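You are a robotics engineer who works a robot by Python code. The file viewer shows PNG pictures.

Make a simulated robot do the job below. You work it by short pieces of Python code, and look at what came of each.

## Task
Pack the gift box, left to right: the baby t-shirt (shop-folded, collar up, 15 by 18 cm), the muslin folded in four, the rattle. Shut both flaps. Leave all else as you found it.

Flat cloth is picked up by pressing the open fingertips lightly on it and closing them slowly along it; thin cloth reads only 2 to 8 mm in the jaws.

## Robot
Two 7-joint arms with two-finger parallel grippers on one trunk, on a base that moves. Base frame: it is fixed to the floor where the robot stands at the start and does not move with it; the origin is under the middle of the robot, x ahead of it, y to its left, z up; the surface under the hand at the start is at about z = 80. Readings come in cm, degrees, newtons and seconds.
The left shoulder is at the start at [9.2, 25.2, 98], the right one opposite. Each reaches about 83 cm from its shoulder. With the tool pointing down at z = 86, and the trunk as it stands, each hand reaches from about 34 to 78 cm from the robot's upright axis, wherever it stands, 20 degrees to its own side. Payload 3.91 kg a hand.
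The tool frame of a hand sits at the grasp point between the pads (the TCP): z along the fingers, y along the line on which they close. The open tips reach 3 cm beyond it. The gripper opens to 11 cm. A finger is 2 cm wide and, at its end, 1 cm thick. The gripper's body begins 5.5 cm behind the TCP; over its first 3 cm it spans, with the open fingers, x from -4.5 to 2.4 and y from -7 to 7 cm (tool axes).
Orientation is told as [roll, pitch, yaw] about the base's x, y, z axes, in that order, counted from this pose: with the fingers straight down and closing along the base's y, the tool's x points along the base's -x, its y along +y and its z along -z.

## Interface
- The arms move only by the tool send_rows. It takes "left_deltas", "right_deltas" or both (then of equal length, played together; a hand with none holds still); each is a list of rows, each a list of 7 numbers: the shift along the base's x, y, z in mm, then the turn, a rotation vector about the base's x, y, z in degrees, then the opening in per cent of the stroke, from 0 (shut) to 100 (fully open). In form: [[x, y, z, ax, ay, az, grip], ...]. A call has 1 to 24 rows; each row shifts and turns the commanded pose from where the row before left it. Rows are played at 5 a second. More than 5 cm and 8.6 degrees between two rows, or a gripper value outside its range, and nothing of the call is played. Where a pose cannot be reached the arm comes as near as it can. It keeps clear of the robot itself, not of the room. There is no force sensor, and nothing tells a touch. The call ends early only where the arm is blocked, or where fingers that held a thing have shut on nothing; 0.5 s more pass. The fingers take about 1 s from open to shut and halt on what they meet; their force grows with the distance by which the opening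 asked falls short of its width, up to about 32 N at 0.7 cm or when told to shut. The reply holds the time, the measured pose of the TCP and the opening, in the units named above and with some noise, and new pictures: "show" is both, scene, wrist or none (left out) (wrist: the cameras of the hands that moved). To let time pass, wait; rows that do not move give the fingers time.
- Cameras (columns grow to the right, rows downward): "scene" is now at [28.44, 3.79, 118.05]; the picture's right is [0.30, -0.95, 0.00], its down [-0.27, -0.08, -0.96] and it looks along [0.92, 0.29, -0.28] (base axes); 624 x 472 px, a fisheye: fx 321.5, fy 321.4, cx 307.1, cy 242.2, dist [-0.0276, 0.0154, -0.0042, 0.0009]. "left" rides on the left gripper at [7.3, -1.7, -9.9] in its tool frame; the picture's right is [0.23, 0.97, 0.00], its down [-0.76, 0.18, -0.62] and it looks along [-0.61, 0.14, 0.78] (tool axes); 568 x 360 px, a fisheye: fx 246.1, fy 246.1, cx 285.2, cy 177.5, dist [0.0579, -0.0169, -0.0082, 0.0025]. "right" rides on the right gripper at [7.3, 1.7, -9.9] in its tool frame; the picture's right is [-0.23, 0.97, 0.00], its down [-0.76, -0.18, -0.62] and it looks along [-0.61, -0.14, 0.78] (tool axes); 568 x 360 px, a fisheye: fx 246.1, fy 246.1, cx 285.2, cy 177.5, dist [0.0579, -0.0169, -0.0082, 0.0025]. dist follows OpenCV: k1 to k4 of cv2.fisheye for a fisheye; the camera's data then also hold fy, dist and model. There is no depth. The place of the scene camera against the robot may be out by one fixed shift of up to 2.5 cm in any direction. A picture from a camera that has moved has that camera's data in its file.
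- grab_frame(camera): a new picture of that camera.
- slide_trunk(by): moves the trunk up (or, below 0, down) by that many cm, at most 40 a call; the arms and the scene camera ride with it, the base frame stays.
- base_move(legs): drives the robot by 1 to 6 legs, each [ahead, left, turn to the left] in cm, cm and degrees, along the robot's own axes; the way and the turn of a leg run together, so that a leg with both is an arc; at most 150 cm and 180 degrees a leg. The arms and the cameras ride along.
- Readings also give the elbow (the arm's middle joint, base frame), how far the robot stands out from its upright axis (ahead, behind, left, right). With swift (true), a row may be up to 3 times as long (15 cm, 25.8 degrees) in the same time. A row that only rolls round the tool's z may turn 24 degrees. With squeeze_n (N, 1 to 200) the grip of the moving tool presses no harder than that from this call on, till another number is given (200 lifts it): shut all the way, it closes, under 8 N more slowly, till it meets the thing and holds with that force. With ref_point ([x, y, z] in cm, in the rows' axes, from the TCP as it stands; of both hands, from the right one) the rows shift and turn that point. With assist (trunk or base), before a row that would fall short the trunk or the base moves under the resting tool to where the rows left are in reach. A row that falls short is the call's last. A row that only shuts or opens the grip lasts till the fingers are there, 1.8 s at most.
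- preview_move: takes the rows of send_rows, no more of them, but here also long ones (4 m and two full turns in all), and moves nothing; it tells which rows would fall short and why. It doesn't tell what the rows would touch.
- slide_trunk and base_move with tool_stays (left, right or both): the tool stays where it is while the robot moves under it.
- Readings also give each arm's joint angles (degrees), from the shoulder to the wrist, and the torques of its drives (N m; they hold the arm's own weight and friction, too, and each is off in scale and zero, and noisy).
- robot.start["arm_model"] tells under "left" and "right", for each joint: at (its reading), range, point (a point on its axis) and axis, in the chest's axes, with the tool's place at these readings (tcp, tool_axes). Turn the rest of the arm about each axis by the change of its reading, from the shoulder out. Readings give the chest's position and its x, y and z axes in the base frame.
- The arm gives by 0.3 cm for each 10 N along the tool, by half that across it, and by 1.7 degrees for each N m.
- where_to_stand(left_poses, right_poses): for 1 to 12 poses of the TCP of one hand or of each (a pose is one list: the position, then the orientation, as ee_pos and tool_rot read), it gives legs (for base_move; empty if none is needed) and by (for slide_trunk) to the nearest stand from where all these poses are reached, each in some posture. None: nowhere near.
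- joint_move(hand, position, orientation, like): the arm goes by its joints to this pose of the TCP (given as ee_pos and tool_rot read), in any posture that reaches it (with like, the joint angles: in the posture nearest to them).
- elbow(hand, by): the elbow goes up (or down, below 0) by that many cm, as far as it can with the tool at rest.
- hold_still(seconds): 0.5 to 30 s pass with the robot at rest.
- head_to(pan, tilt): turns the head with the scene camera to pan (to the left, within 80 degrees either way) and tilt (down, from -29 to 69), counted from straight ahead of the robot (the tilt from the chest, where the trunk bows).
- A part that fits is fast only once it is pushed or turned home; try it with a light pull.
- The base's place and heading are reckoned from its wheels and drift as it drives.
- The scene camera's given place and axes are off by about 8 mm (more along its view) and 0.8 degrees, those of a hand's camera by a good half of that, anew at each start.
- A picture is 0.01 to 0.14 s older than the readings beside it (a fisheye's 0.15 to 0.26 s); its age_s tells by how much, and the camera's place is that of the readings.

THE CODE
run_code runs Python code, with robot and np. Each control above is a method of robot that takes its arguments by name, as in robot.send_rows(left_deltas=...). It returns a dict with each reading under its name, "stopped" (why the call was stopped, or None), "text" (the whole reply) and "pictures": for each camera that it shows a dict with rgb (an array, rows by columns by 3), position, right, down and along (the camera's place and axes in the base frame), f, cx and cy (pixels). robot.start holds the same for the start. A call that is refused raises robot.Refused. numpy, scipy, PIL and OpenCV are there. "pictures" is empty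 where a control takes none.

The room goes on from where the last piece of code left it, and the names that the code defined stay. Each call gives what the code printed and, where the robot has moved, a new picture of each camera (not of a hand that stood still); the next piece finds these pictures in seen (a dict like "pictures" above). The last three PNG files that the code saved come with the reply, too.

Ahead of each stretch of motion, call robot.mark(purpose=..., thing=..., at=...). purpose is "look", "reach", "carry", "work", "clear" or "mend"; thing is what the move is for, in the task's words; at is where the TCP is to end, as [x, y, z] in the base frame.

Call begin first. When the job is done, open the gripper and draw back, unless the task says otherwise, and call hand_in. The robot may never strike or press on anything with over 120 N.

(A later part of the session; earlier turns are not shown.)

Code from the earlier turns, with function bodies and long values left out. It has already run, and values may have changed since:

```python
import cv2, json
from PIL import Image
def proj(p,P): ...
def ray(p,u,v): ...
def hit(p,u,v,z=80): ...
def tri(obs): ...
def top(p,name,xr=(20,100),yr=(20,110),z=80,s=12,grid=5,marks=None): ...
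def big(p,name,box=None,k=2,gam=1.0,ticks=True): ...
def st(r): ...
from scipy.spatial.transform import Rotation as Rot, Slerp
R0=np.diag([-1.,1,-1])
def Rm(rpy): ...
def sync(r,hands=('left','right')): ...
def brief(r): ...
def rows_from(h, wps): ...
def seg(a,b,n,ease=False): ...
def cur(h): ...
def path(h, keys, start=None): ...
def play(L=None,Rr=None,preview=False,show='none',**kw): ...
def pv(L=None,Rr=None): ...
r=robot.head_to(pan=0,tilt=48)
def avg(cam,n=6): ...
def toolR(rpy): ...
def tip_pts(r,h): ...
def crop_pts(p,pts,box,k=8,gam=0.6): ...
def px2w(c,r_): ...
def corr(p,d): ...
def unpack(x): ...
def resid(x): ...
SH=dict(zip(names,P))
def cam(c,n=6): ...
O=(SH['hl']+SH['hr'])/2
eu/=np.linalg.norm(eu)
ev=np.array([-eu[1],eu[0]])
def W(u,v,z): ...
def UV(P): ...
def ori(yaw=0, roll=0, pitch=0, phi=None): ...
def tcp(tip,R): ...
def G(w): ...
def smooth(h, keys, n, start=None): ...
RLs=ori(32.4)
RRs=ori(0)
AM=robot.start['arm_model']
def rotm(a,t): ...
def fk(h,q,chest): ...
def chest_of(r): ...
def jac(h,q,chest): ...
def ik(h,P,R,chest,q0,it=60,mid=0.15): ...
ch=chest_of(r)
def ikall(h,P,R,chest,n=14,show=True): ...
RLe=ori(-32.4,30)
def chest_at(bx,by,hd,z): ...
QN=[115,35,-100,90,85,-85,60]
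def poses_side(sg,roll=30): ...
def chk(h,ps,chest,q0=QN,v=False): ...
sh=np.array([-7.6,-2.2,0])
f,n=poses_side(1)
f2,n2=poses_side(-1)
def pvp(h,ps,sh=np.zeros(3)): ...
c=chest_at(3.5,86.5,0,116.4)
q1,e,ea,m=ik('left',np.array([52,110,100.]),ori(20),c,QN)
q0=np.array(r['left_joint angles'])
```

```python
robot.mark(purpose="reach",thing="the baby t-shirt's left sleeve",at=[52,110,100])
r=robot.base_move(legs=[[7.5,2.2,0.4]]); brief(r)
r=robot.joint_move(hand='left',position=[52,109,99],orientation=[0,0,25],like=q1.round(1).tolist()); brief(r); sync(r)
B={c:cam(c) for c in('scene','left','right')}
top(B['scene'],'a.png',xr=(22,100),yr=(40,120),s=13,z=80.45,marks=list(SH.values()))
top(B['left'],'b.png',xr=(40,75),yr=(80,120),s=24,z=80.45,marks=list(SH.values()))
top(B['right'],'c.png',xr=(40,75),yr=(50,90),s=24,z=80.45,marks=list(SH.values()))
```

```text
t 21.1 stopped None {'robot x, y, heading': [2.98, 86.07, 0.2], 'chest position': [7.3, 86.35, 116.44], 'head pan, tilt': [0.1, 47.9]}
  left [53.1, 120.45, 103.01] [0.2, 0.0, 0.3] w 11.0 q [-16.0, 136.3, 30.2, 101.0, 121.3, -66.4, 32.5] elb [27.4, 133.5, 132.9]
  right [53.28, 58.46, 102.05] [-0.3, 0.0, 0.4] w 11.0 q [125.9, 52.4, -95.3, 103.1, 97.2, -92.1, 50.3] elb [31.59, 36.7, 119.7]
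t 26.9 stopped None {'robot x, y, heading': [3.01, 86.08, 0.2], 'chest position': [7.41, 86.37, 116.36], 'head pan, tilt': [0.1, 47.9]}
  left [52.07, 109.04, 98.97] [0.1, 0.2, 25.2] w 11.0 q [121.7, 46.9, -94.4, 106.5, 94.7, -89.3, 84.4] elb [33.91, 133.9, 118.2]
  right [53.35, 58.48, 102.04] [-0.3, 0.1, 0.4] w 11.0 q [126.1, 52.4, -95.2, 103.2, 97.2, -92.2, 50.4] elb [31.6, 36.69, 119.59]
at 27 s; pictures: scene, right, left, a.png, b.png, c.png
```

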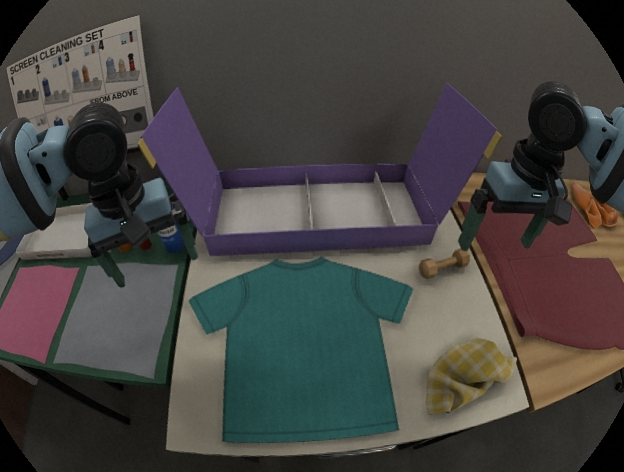

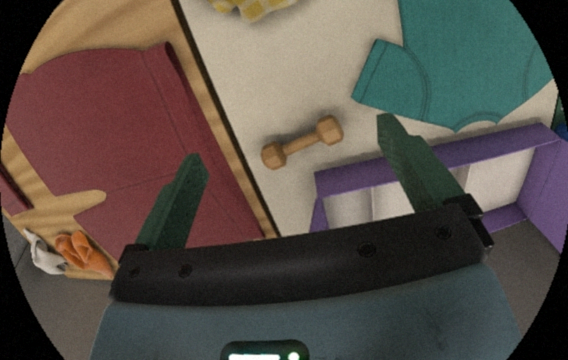

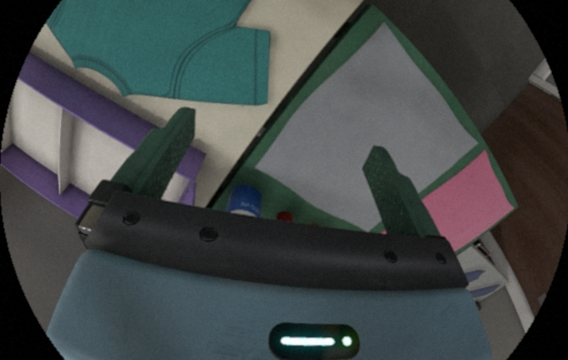

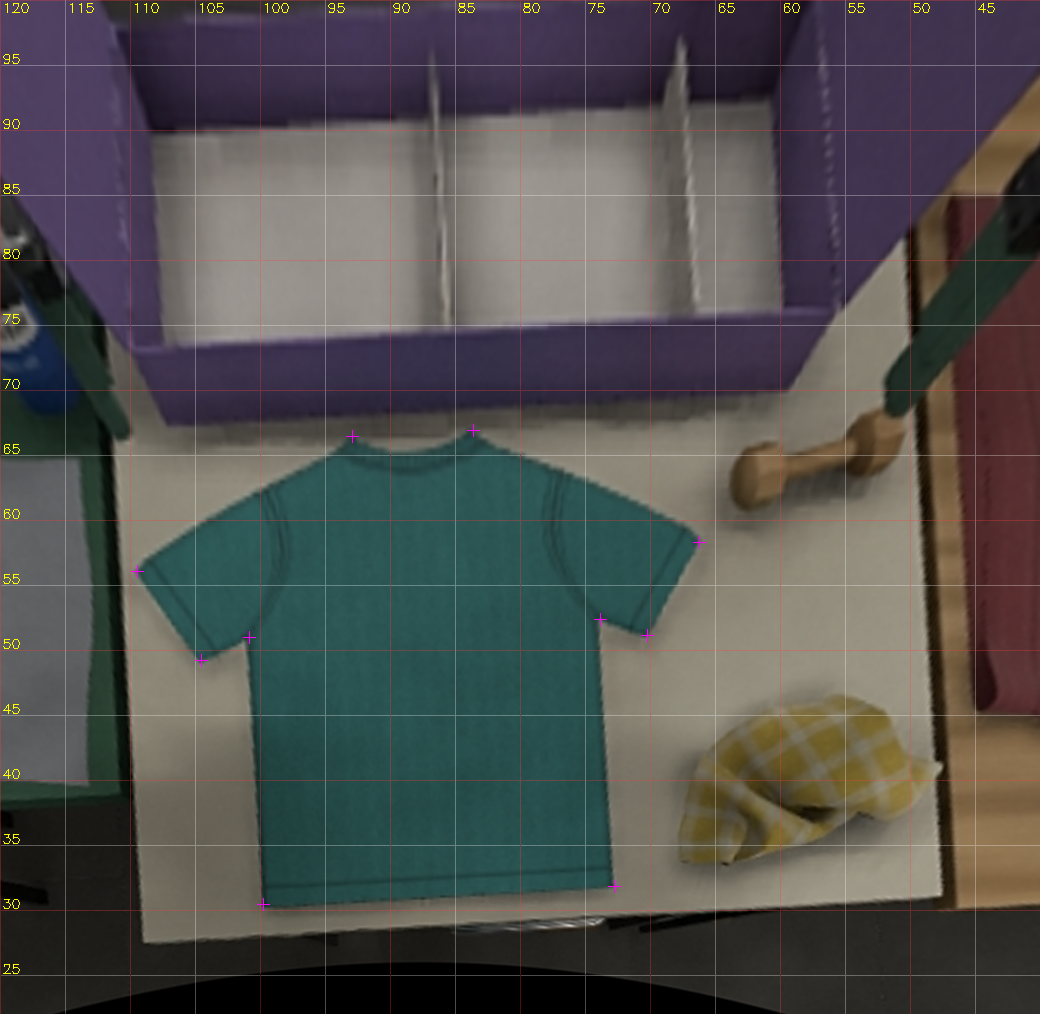

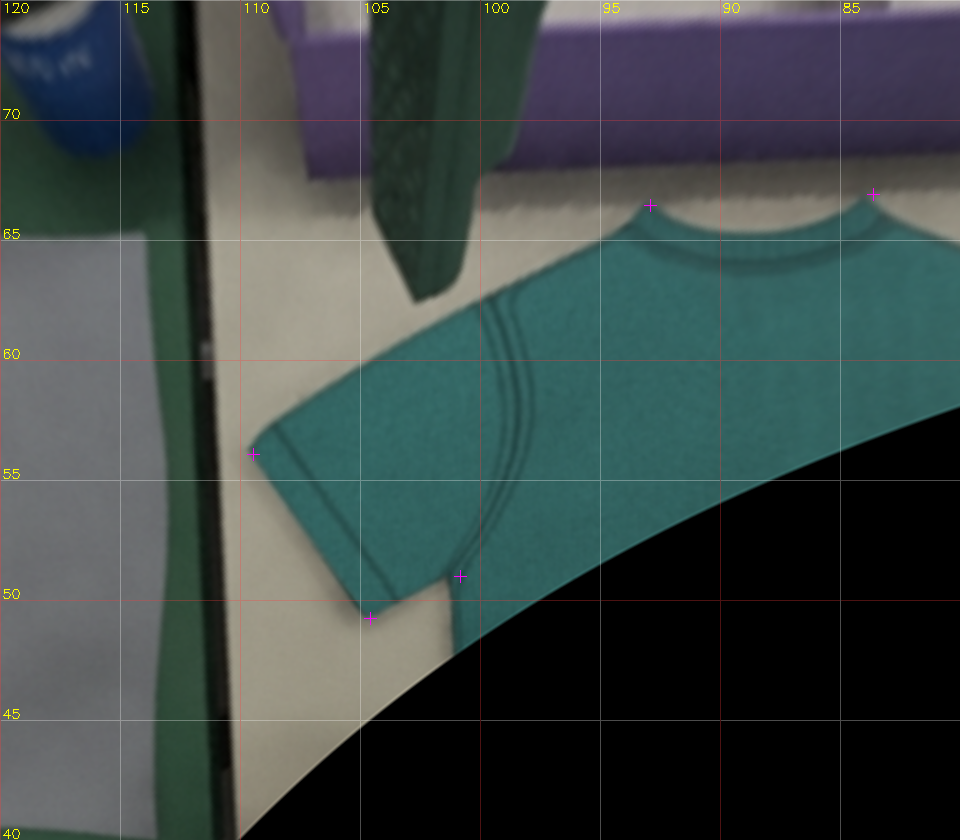

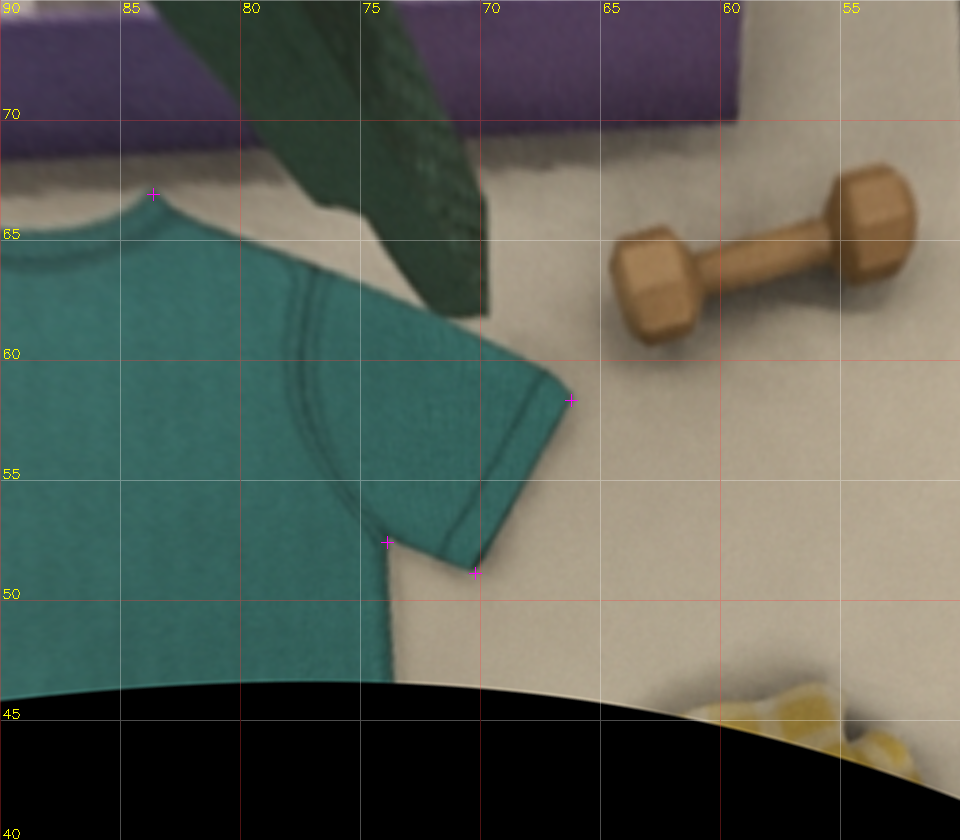

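```python
gL=W(23.97,17.45,81.8); gR=W(2,11.45,81.8)
Lp=smooth('left',[(tcp(gL+[0,0,4],RLs),RLs,G(4)),(tcp(gL,RLs),RLs,G(3.5))],16)
Rp=smooth('right',[([42,78,97],ori(0),G(7)),(tcp(gR+[0.5,-2,4],RRs),RRs,G(3.5)),(tcp(gR,RRs),RRs,G(3.0))],16)
res=play(Lp,Rp,preview=True); print(res['text'])
def look(hs=('left','right'),k=2,box=(170,40,400,240)):
    out={}; ims=[]
    for h in hs:
        out[h]=cam(h,4); c=out[h]['rgb'][box[1]:box[3],box[0]:box[2]]
        c=cv2.resize(c,None,fx=k,fy=k,interpolation=cv2.INTER_CUBIC); ims.append((255*(c/255.)**0.7).astype('u1'))
    Image.fromarray(np.hstack(ims)).save('h.png'); return out
if 'every row' in res['text']:
    robot.mark(purpose="reach",thing="the baby t-shirt's left sleeve and hem corner",at=tcp(gL,RLs).tolist())
    r=play(Lp,Rp); print(r['left_joint torques'],r['right_joint torques'])
    B=look(k=3)
    top(B['left'],'a.png',xr=(44,64),yr=(95,115),s=35,z=80.45,marks=list(SH.values())+list(tip_pts(r,'left')))
    top(B['right'],'b.png',xr=(24,44),yr=(87,107),s=35,z=80.45,marks=list(SH.values())+list(tip_pts(r,'right')))
```

```text
every row is in reach
t 30.5 stopped None {'robot x, y, heading': [3.01, 86.08, 0.2], 'chest position': [7.34, 86.35, 116.53], 'head pan, tilt': [0.1, 47.9]}
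  left [54.06, 105.03, 84.84] [0.0, -0.3, 35.3] w 3.5 q [107.8, 37.4, -100.7, 97.1, 82.1, -76.0, 96.4] elb [37.0, 129.49, 111.72]
  right [32.54, 97.81, 84.74] [0.0, 0.0, 3.0] w 2.98 q [108.0, -8.7, -105.7, 101.9, 80.2, -77.1, 109.7] elb [41.3, 69.11, 111.01]
  * left joints allow a turn about the tool's z of [260.0, -70.0]
  * right joints allow a turn about the tool's z of [60.0, -280.0]
[16.78, -0.21, 7.76, 0.33, -0.12, 0.25, 0.1] [14.69, -0.48, 8.17, 1.23, -0.18, 0.06, 0.0]
at 31 s; pictures: scene, right, left, h.png, a.png, b.png
```

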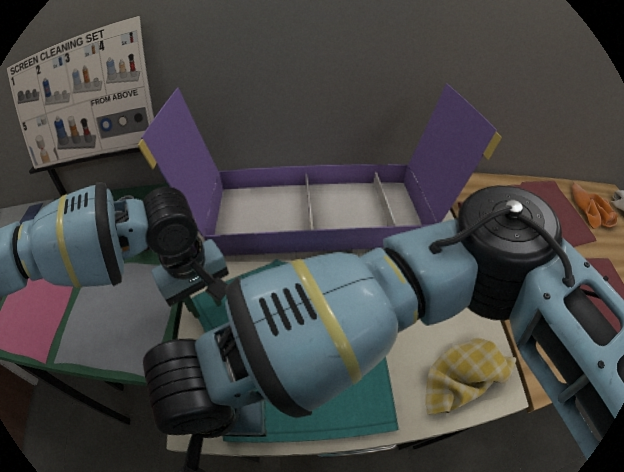

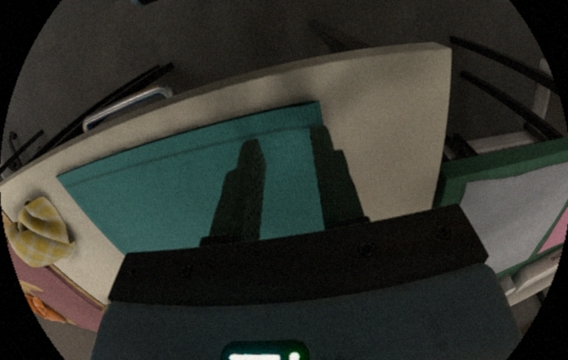

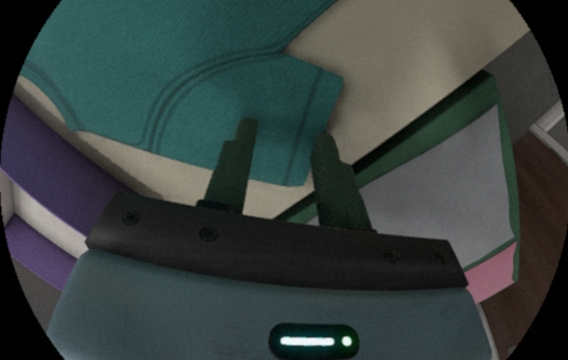

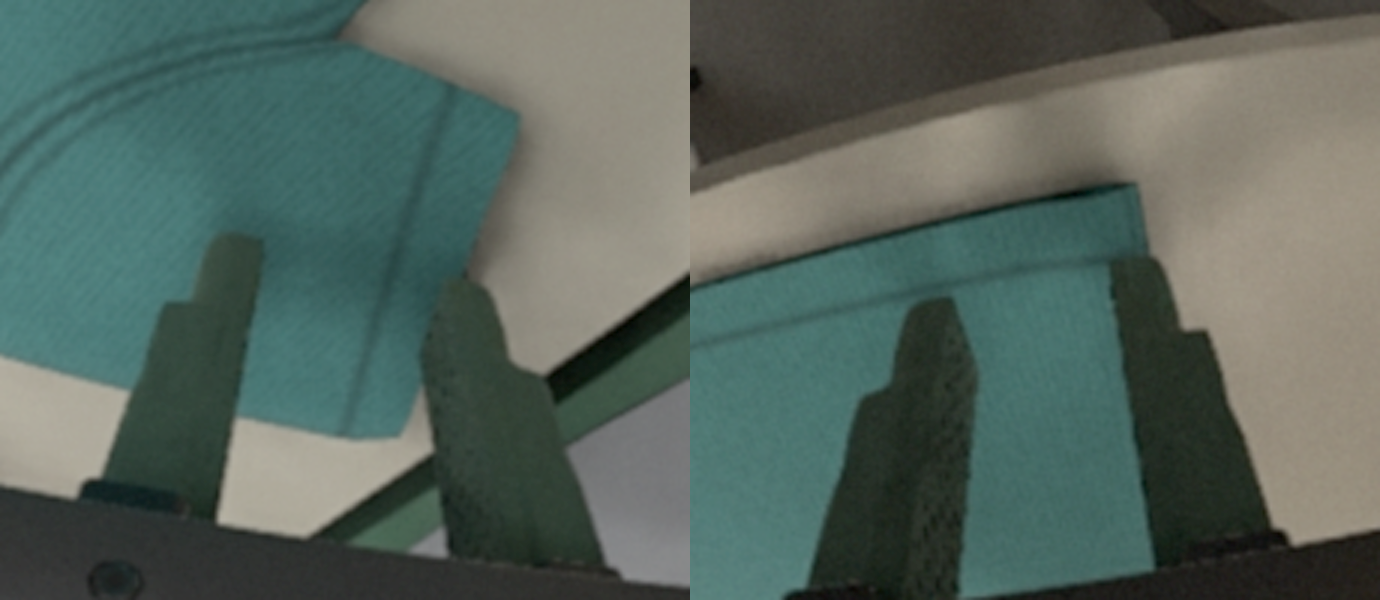

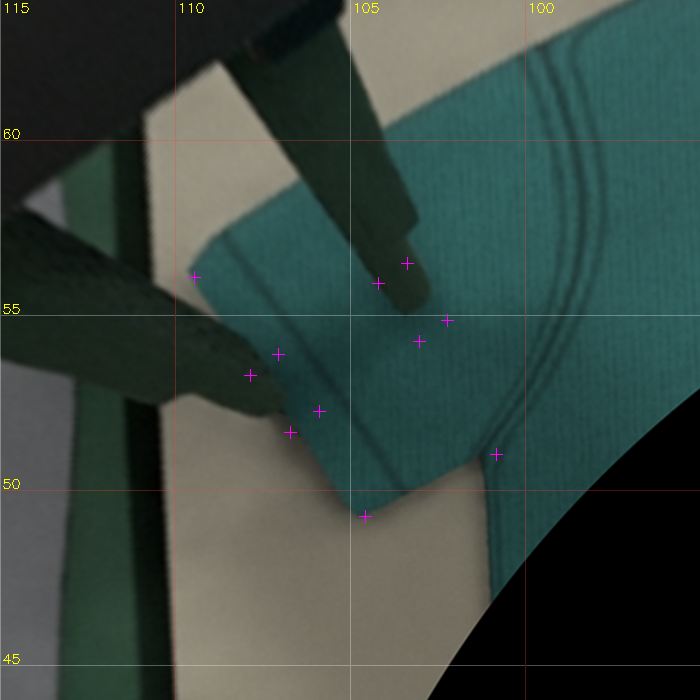

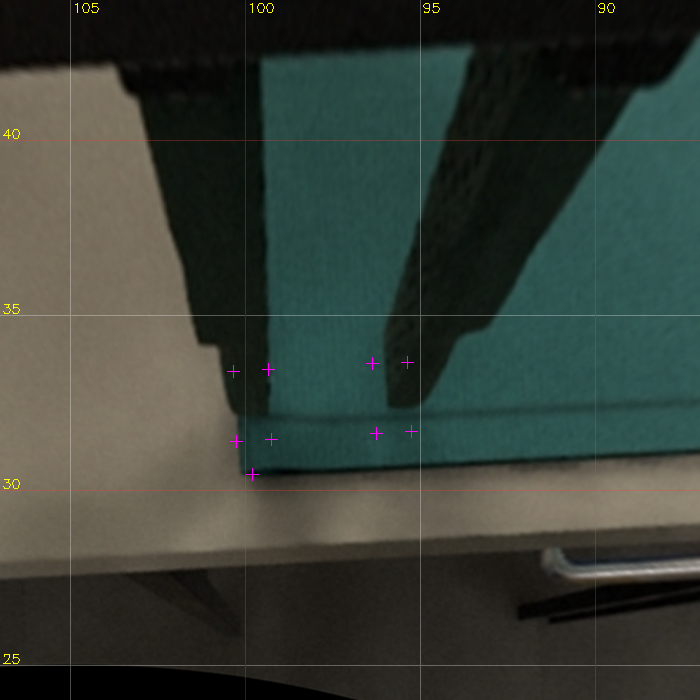

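```python
def dF(h,r0,r1):
    J,_,_=jac(h,r1[h+'_joint angles'],chest_of(r1)); J=J.copy(); J[:3]/=100
    dt=np.array(r1[h+'_joint torques'])-np.array(r0[h+'_joint torques'])
    w=np.array([1,1,1.5,1.5,4,4,4.])
    F=np.linalg.lstsq(J[:3].T*w[:,None],-dt*w,rcond=None)[0]; return F.round(1),dt.round(2)
import io,contextlib
def quiet(*a,**k):
    s=io.StringIO()
    with contextlib.redirect_stdout(s): res=play(*a,**k)
    if 'STOP' in s.getvalue(): print(s.getvalue())
    return res
robot.mark(purpose="reach",thing="the baby t-shirt's left sleeve and hem corner",at=tcp(np.r_[gL[:2],80.2],RLs).tolist())
gR=W(2,11.6,81.8)
ra=quiet(path('left',[(tcp(np.r_[gL[:2],81.0],RLs),None,None,2)]),path('right',[(tcp(np.r_[gR[:2],81.0],RRs),None,None,2)]))
zz={'left':81.0,'right':81.0}; done={}
for i in range(4):
    for h in zz:
        if h not in done: zz[h]-=0.27
    r=quiet(path('left',[(tcp(np.r_[gL[:2],zz['left']],RLs),None,None,1)]),path('right',[(tcp(np.r_[gR[:2],zz['right']],RRs),None,None,1)]))
    for h in zz:
        F_,dt=dF(h,ra,r); print(h,round(zz[h],2),r[h+'_ee_pos'],F_,dt)
        if F_[2]>4: done[h]=1
    if len(done)==2: break
B=look(k=3)
```

```text
left 80.73 [54.09, 105.0, 83.8] [0.1 0.2 1.4] [-0.88  0.23 -0.38  0.48 -0.06  0.04  0.04]
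right 80.73 [32.51, 98.0, 83.68] [-0.2 -0.8  1.6] [-0.58 -0.18 -0.18 -0.42 -0.07  0.08 -0.04]
left 80.46 [54.08, 104.96, 83.73] [0.3 0.5 4.7] [-1.78 -0.33 -1.77  0.14  0.1   0.08  0.01]
right 80.46 [32.47, 97.97, 83.47] [-0.1 -0.8  2.2] [-0.98  0.12 -0.28 -0.3  -0.07  0.1   0.  ]
left 80.46 [54.08, 104.96, 83.74] [-0.4  1.1  6.1] [-2.57 -0.31 -1.71  0.02  0.02  0.23  0.04]
right 80.19 [32.48, 97.98, 83.32] [-0.6 -0.6  4.3] [-1.55  0.62 -0.92 -0.81 -0.07  0.03 -0.08]
at 33 s; pictures: scene, right, left, h.png
```

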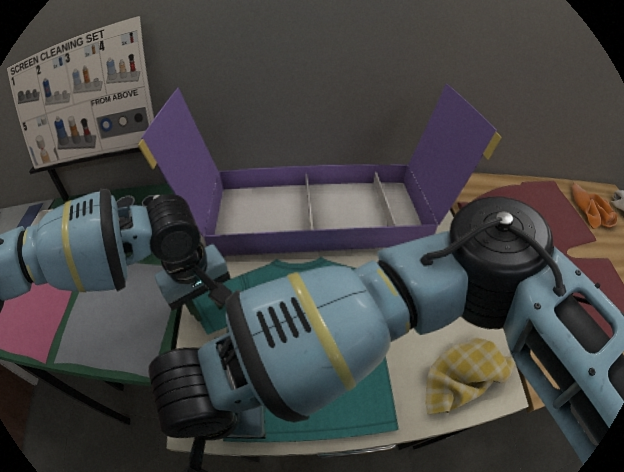

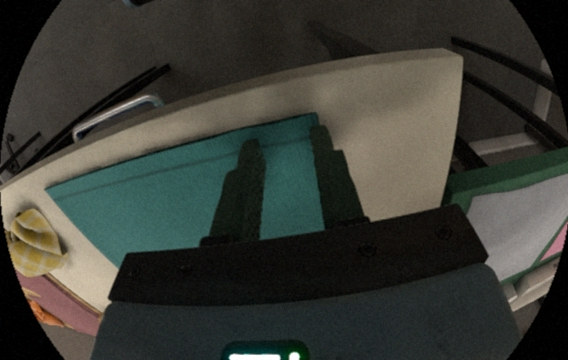

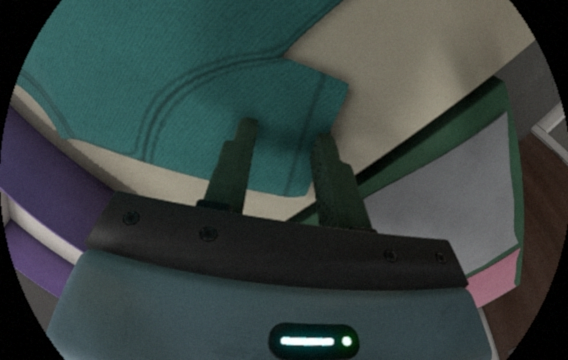

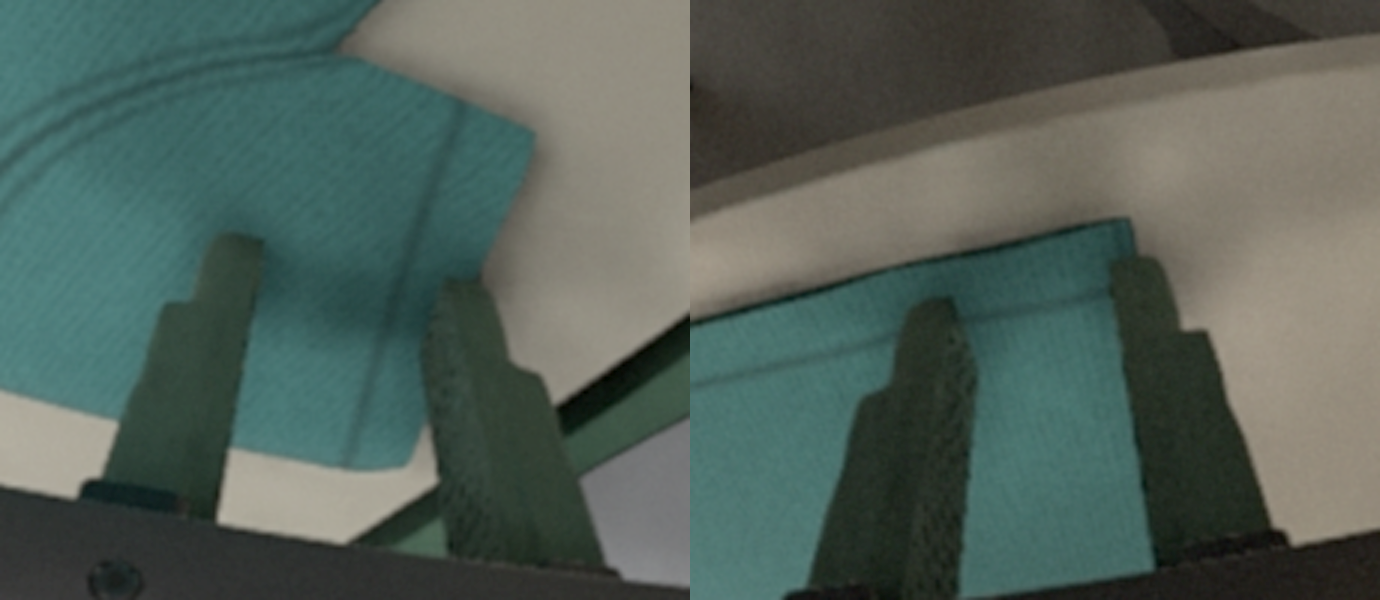

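```python
def pinch_rows(h,sg,n=8,keep=1.0,dz=0.0,wend=0.4):
    # sg=+1: the finger on the tool's +y side sweeps, the other one stays; sg=0: both sweep
    p,R,g=cur(h); w=g*0.11; yax=R.apply([0,1,0]); yax[2]=0; out=[]
    for i in range(1,n+1):
        wi=w*(1-i/n); out.append((p-sg*keep*yax*(w-max(wi,wend))/2+[0,0,dz*i/n],R,G(wi)))
    return out+[out[-1]]
robot.mark(purpose="work",thing="the baby t-shirt: fold the left side in",at=tcp(W(24.9,-0.2,81.8),ori(-32.4,30)).tolist())
r=play(pinch_rows('left',1),pinch_rows('right',1))
print(dF('left',ra,r),dF('right',ra,r))
B=look(k=3)
```

```text
t 39.9 stopped None {'robot x, y, heading': [3.01, 86.07, 0.2], 'chest position': [7.32, 86.34, 116.44], 'head pan, tilt': [0.1, 47.9]}
  left [54.94, 103.81, 83.75] [-0.2, -0.1, 35.5] w 0.45 q [107.6, 34.5, -101.8, 93.6, 82.6, -74.4, 96.1] elb [37.79, 128.09, 111.3]
  right [32.54, 96.64, 83.3] [0.1, 0.1, 3.1] w 0.5 q [106.9, -6.9, -107.1, 103.2, 78.3, -76.1, 109.8] elb [41.49, 68.09, 110.18]
  * left joints allow a turn about the tool's z of [260.0, -80.0]
  * right joints allow a turn about the tool's z of [80.0, -280.0]
(array([-0.9,  0.7,  4.7]), array([-1.41, -0.01, -1.54, -0.19, -0.03,  0.25,  0.03])) (array([-0.1,  0.6,  3.4]), array([-1.04,  0.61, -1.14, -0.24,  0.04, -0.12, -0.03]))
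at 40 s; pictures: scene, right, left, h.png
```

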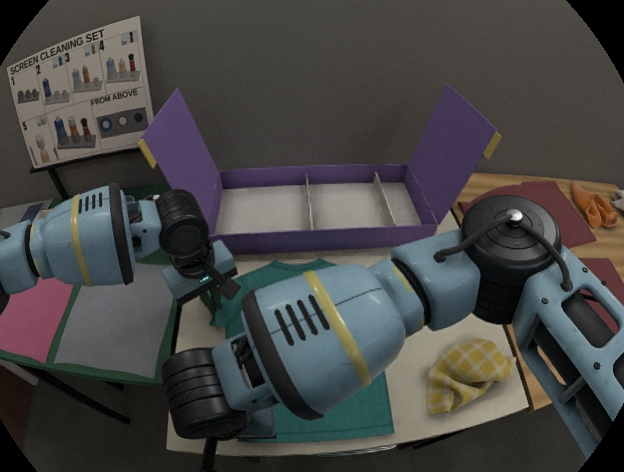

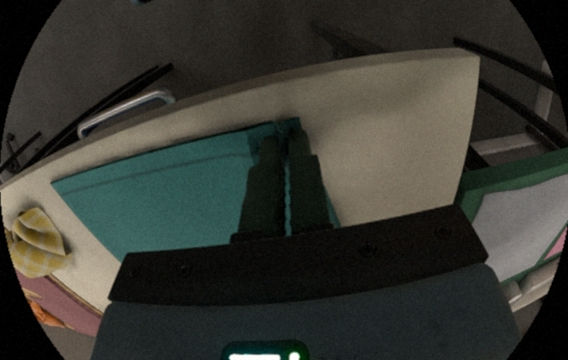

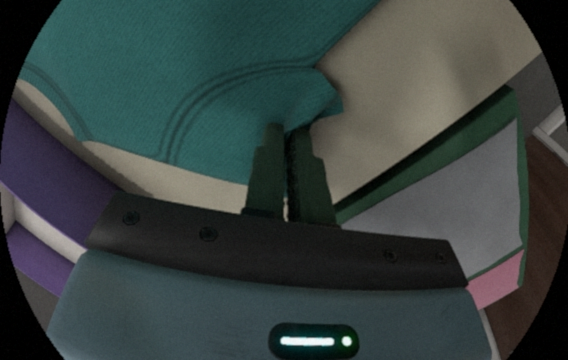

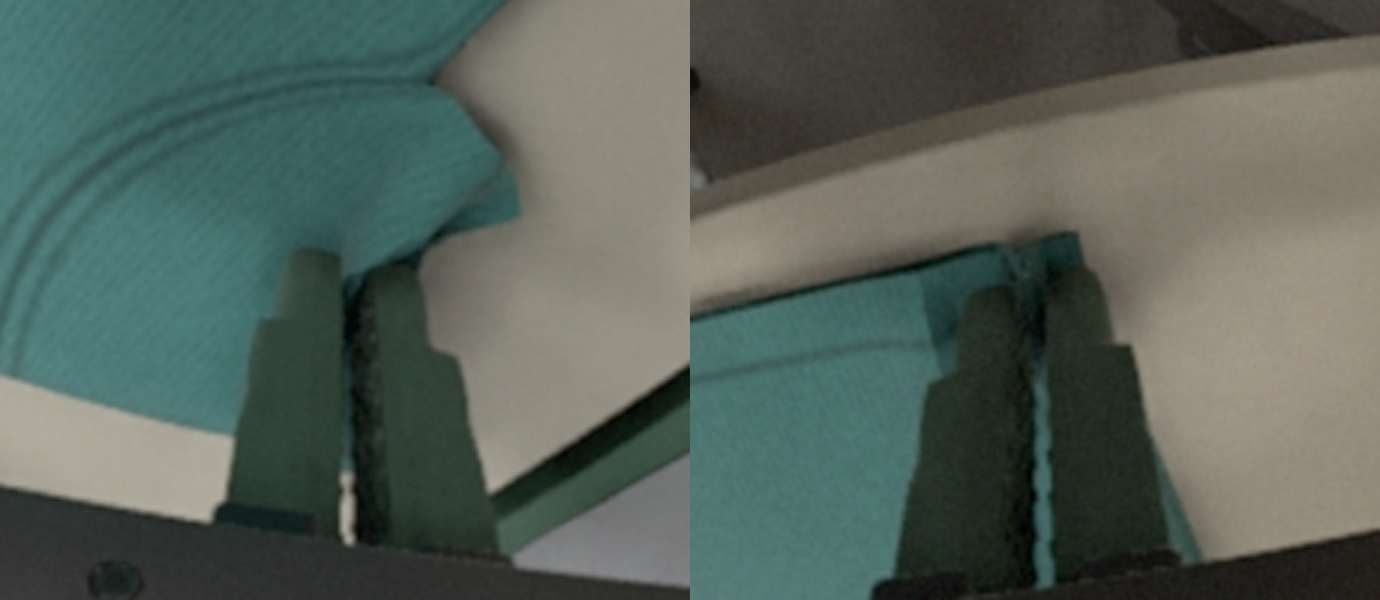

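```python
def tip_of(h):
    p,R,g=cur(h); return p-R.apply([0,0,3.])
def arc(h,vc,vend,z0,zend,yaw0,yaw1,roll1,n,hk=0.9,uend=None,t1=1.0):
    u0,v0=UV(tip_of(h)); zs=tip_of(h)[2]; L=abs(v0-vc); out=[]
    for i in range(1,n+1):
        s=i/n; s=(0.6*s+0.4*(3*s*s-2*s**3))*t1; th=np.pi*s
        v=(v0+vend)/2+(v0-vend)/2*np.cos(th); z=z0+hk*L*np.sin(th)+(zend-z0)*s
        u=u0 if uend is None else u0+(uend-u0)*s
        R=ori(yaw0+(yaw1-yaw0)*s,roll1*s); out.append((tcp(W(u,v,z),R),R,0))
    return out
print(UV(tip_of('left')),UV(tip_of('right')))
Lp=arc('left',7.6,-0.6,80.75,82.6,32.4,-32.4,30,18,hk=0.82)
Rp=arc('right',7.6,5.2,80.35,82.0,0,0,30,18,hk=0.7)
res=play(Lp,Rp,preview=True); print(res['text'])
if 'every row' in res['text']:
    r=play(Lp,Rp)
    B=look(k=2,box=(110,0,450,260))
```

```text
[24.8  16.14] [ 2.  10.3]
every row is in reach
t 44.0 stopped None {'robot x, y, heading': [3.01, 86.08, 0.2], 'chest position': [7.37, 86.34, 116.43], 'head pan, tilt': [0.1, 47.9]}
  left [56.04, 85.54, 85.3] [25.6, 15.2, -25.9] w 0.33 q [108.3, -13.9, -109.9, 49.1, 85.4, -99.1, 34.4] elb [40.41, 100.9, 111.0]
  right [32.96, 90.1, 84.65] [29.9, -0.2, 3.2] w 0.47 q [101.6, 22.5, -106.8, 126.5, 57.3, -51.7, 108.7] elb [40.1, 51.21, 107.4]
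  * left joints allow a turn about the tool's z of [200.0, -140.0]
  * right joints allow a turn about the tool's z of [120.0, -250.0]
at 44 s; pictures: scene, right, left, h.png
```

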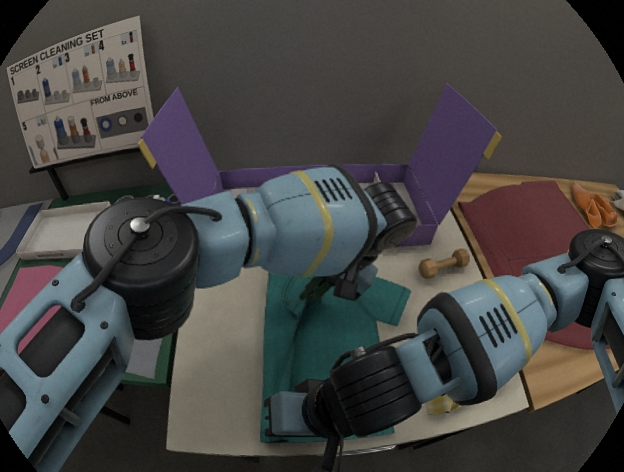

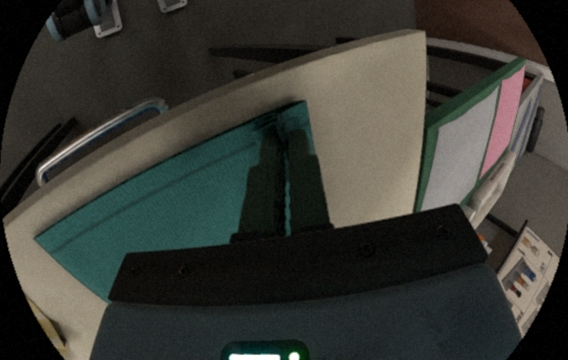

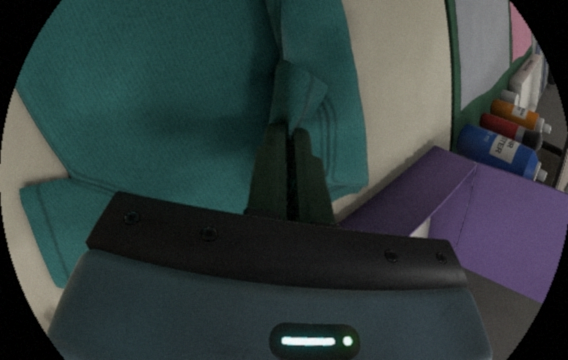

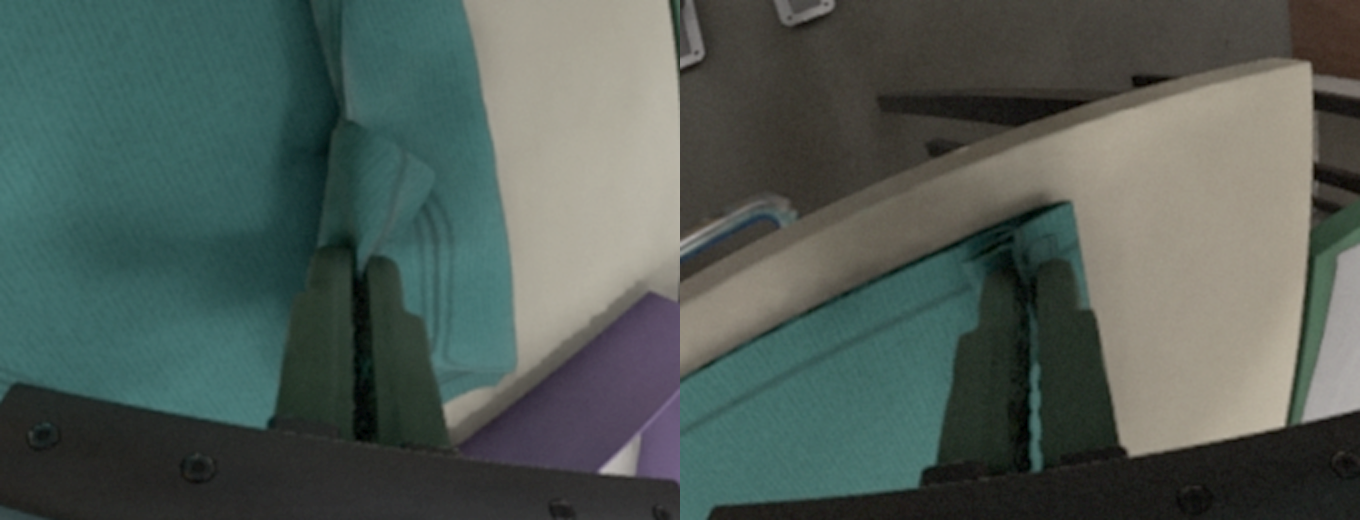

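```python
def topUV(p,z=80.8,ur=(-4,40),vr=(-24,24),s=14,lines=(7.5,-7.5),gam=0.7):
    us=np.arange(ur[1],ur[0],-1/s); vs=np.arange(vr[1],vr[0],-1/s)
    U,V=np.meshgrid(us,vs,indexing='ij'); XY=O+U[...,None]*eu+V[...,None]*ev
    uv,th=proj(p,np.dstack([XY,np.full_like(U,z)]))
    im=cv2.remap(p['rgb'],uv[...,0].astype('f4'),uv[...,1].astype('f4'),cv2.INTER_CUBIC); im[th>1.45]=0
    im=(255*(im/255.)**gam).astype('u1'); ov=im.copy()
    for u in range(int(np.ceil(ur[0]/5)*5),int(ur[1])+1,5):
        rr_=int(round((ur[1]-u)*s)); cv2.line(ov,(0,rr_),(im.shape[1],rr_),(255,255,255),1)
    for v in range(int(np.ceil(vr[0]/5)*5),int(vr[1])+1,5):
        c=int(round((vr[1]-v)*s)); cv2.line(ov,(c,0),(c,im.shape[0]),(255,255,255),1)
    im=cv2.addWeighted(im,0.8,ov,0.2,0); ov=im.copy()
    for v in lines:
        c=int(round((vr[1]-v)*s)); cv2.line(ov,(c,0),(c,im.shape[0]),(255,0,255),1)
    im=cv2.addWeighted(im,0.5,ov,0.5,0)
    for u in range(int(np.ceil(ur[0]/5)*5),int(ur[1])+1,5): cv2.putText(im,str(u),(2,int((ur[1]-u)*s)-2),0,0.45,(255,255,0),1)
    for v in range(int(np.ceil(vr[0]/5)*5),int(vr[1])+1,5): cv2.putText(im,str(v),(int((vr[1]-v)*s)+2,12),0,0.45,(255,255,0),1)
    return im
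B['scene']=cam('scene')
Image.fromarray(np.hstack([topUV(B[c],vr=(-16,14),s=17) for c in('scene','left','right')])).save('a.png')
```

```text
at 44 s; pictures: a.png
```

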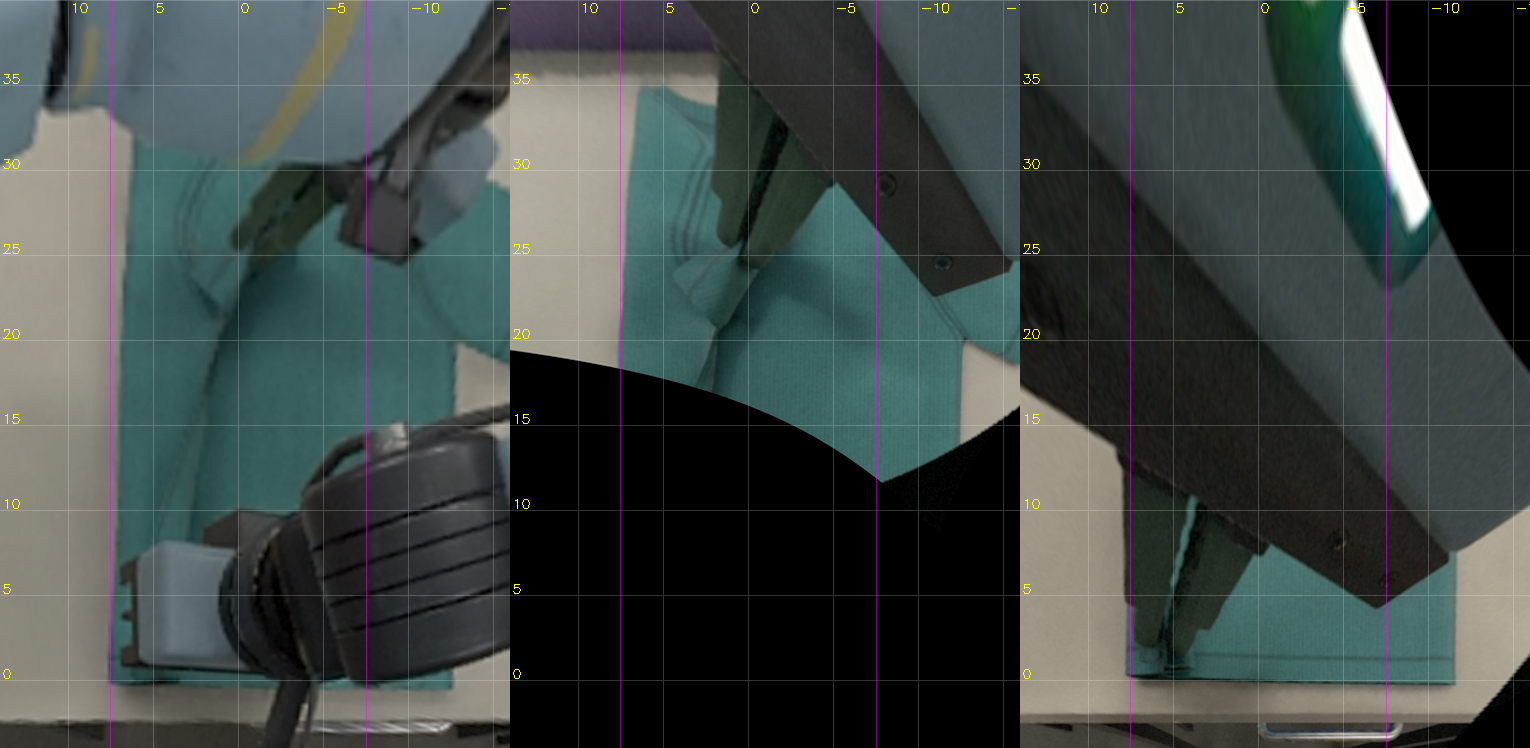

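```python
RL1=ori(-32.4,20); RR1=ori(0,20)
Lp=path('left',[(tcp(W(24.8,1.9,82.1),RL1),RL1,0,5)]); Rp=path('right',[(tcp(W(2.0,5.6,81.6),RR1),RR1,0,5)])
r=play(Lp,Rp)
B=look(k=2,box=(110,0,450,260)); B['scene']=cam('scene')
Image.fromarray(np.hstack([topUV(B[c],vr=(-16,14),s=17) for c in('scene','left','right')])).save('a.png')
```

```text
t 45.5 stopped None {'robot x, y, heading': [3.01, 86.07, 0.2], 'chest position': [7.37, 86.33, 116.43], 'head pan, tilt': [0.1, 47.9]}
  left [55.9, 88.44, 84.96] [17.2, 10.5, -27.7] w 0.33 q [109.5, -1.5, -106.2, 65.5, 85.0, -92.1, 38.9] elb [42.09, 107.89, 111.59]
  right [32.91, 90.92, 84.44] [19.8, -0.1, 3.1] w 0.47 q [104.7, 14.9, -106.8, 122.8, 63.7, -60.8, 110.6] elb [41.49, 55.52, 108.91]
  * left joints allow a turn about the tool's z of [210.0, -130.0]
  * right joints allow a turn about the tool's z of [110.0, -200.0]
at 46 s; pictures: scene, right, left, h.png, a.png
```

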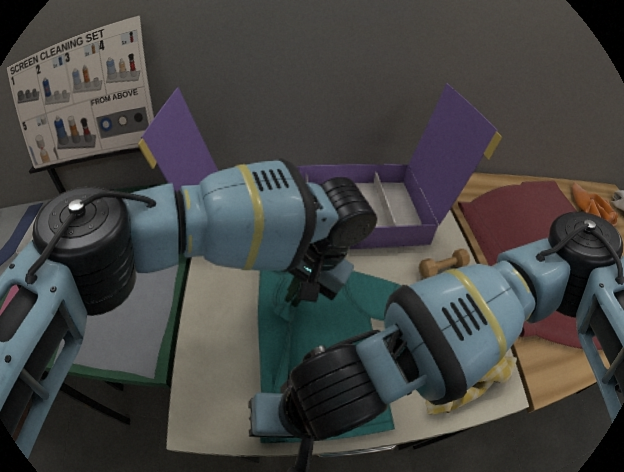

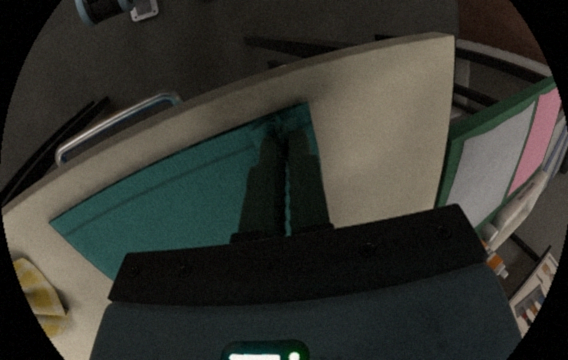

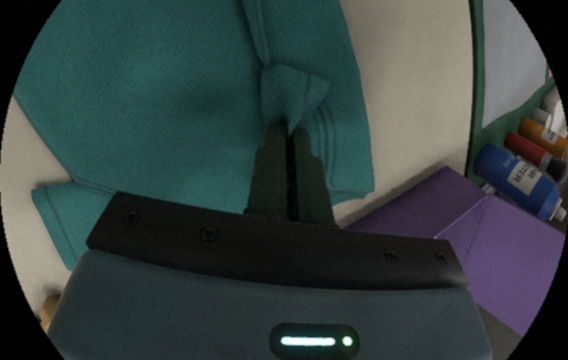

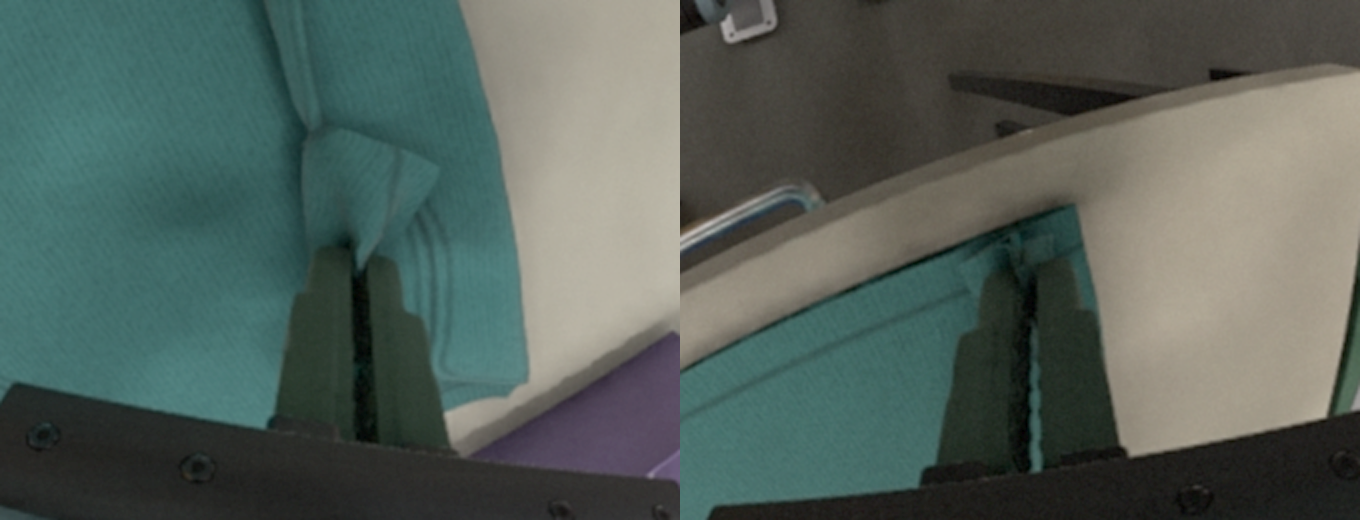

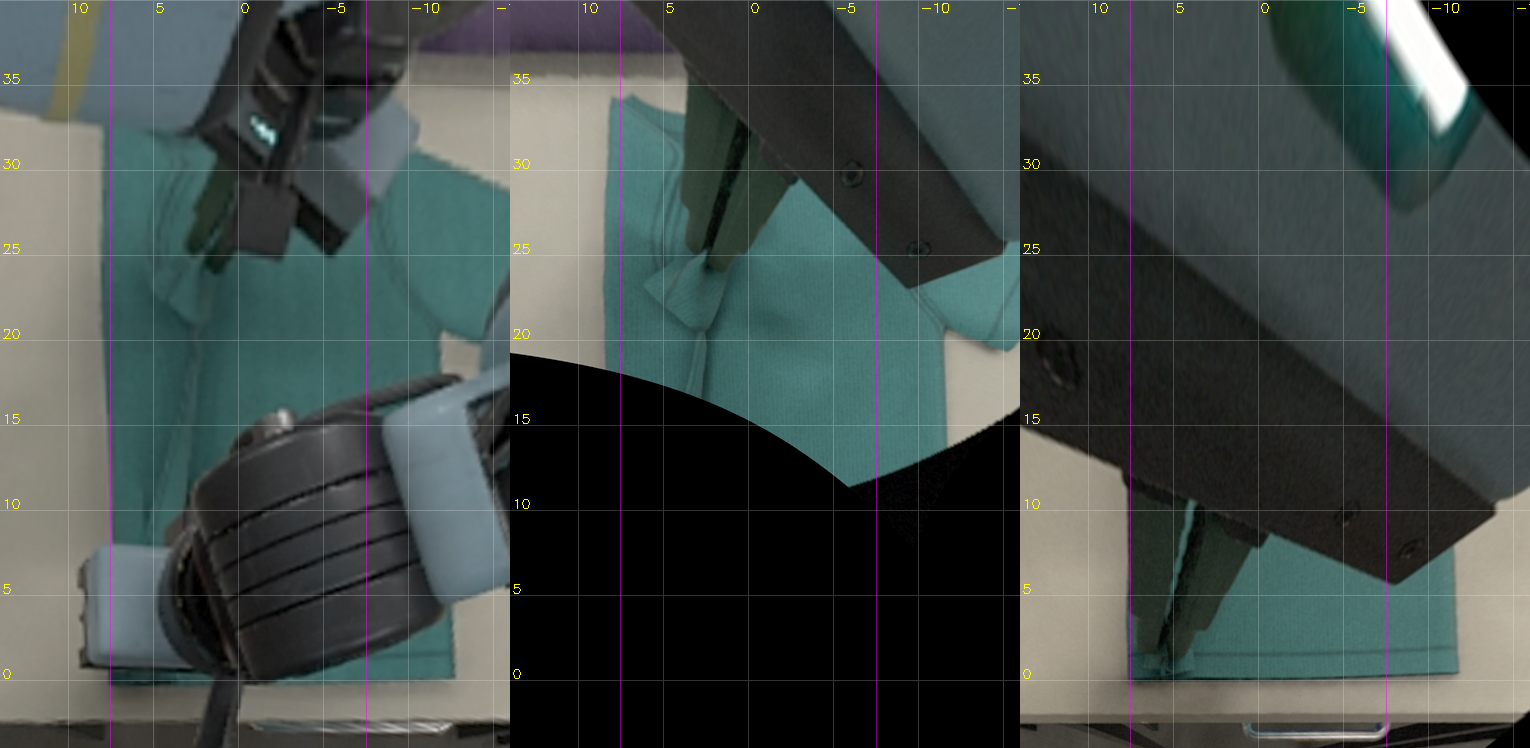

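```python
def tilt_tip(h,du,dv,z,R): 
    u,v=UV(tip_of(h)); return tcp(W(u+du,v+dv,z),R)
RL2=ori(-32.4,5); RR2=ori(0,5)
Lp=path('left',[(tilt_tip('left',-0.3,-0.5,82.1,ori(-32.4,15)),ori(-32.4,15),G(1.4),1),(tilt_tip('left',-1.1,-1.7,82.0,RL2),RL2,G(3.5),3)])
Rp=path('right',[(tilt_tip('right',0,-0.6,81.6,ori(0,15)),ori(0,15),G(1.4),1),(tilt_tip('right',0,-1.9,81.5,RR2),RR2,G(3.5),3)])
r=play(Lp,Rp)
B=look(k=2,box=(110,0,450,260)); B['scene']=cam('scene')
Image.fromarray(np.hstack([topUV(B[c],vr=(-16,14),s=17) for c in('scene','left','right')])).save('a.png')
```

```text
t 46.8 stopped None {'robot x, y, heading': [3.01, 86.08, 0.2], 'chest position': [7.41, 86.35, 116.33], 'head pan, tilt': [0.1, 47.9]}
  left [54.81, 87.42, 85.0] [3.9, 2.6, -29.3] w 3.52 q [109.0, 7.4, -101.9, 77.3, 85.6, -80.8, 41.6] elb [42.3, 113.01, 111.42]
  right [32.96, 89.75, 84.52] [5.0, -0.1, 3.1] w 3.48 q [109.7, 7.4, -108.2, 118.6, 74.1, -71.6, 111.5] elb [42.39, 59.81, 111.5]
  * left joints allow a turn about the tool's z of [210.0, -130.0]
  * right joints allow a turn about the tool's z of [80.0, -290.0]
at 47 s; pictures: scene, right, left, h.png, a.png
```

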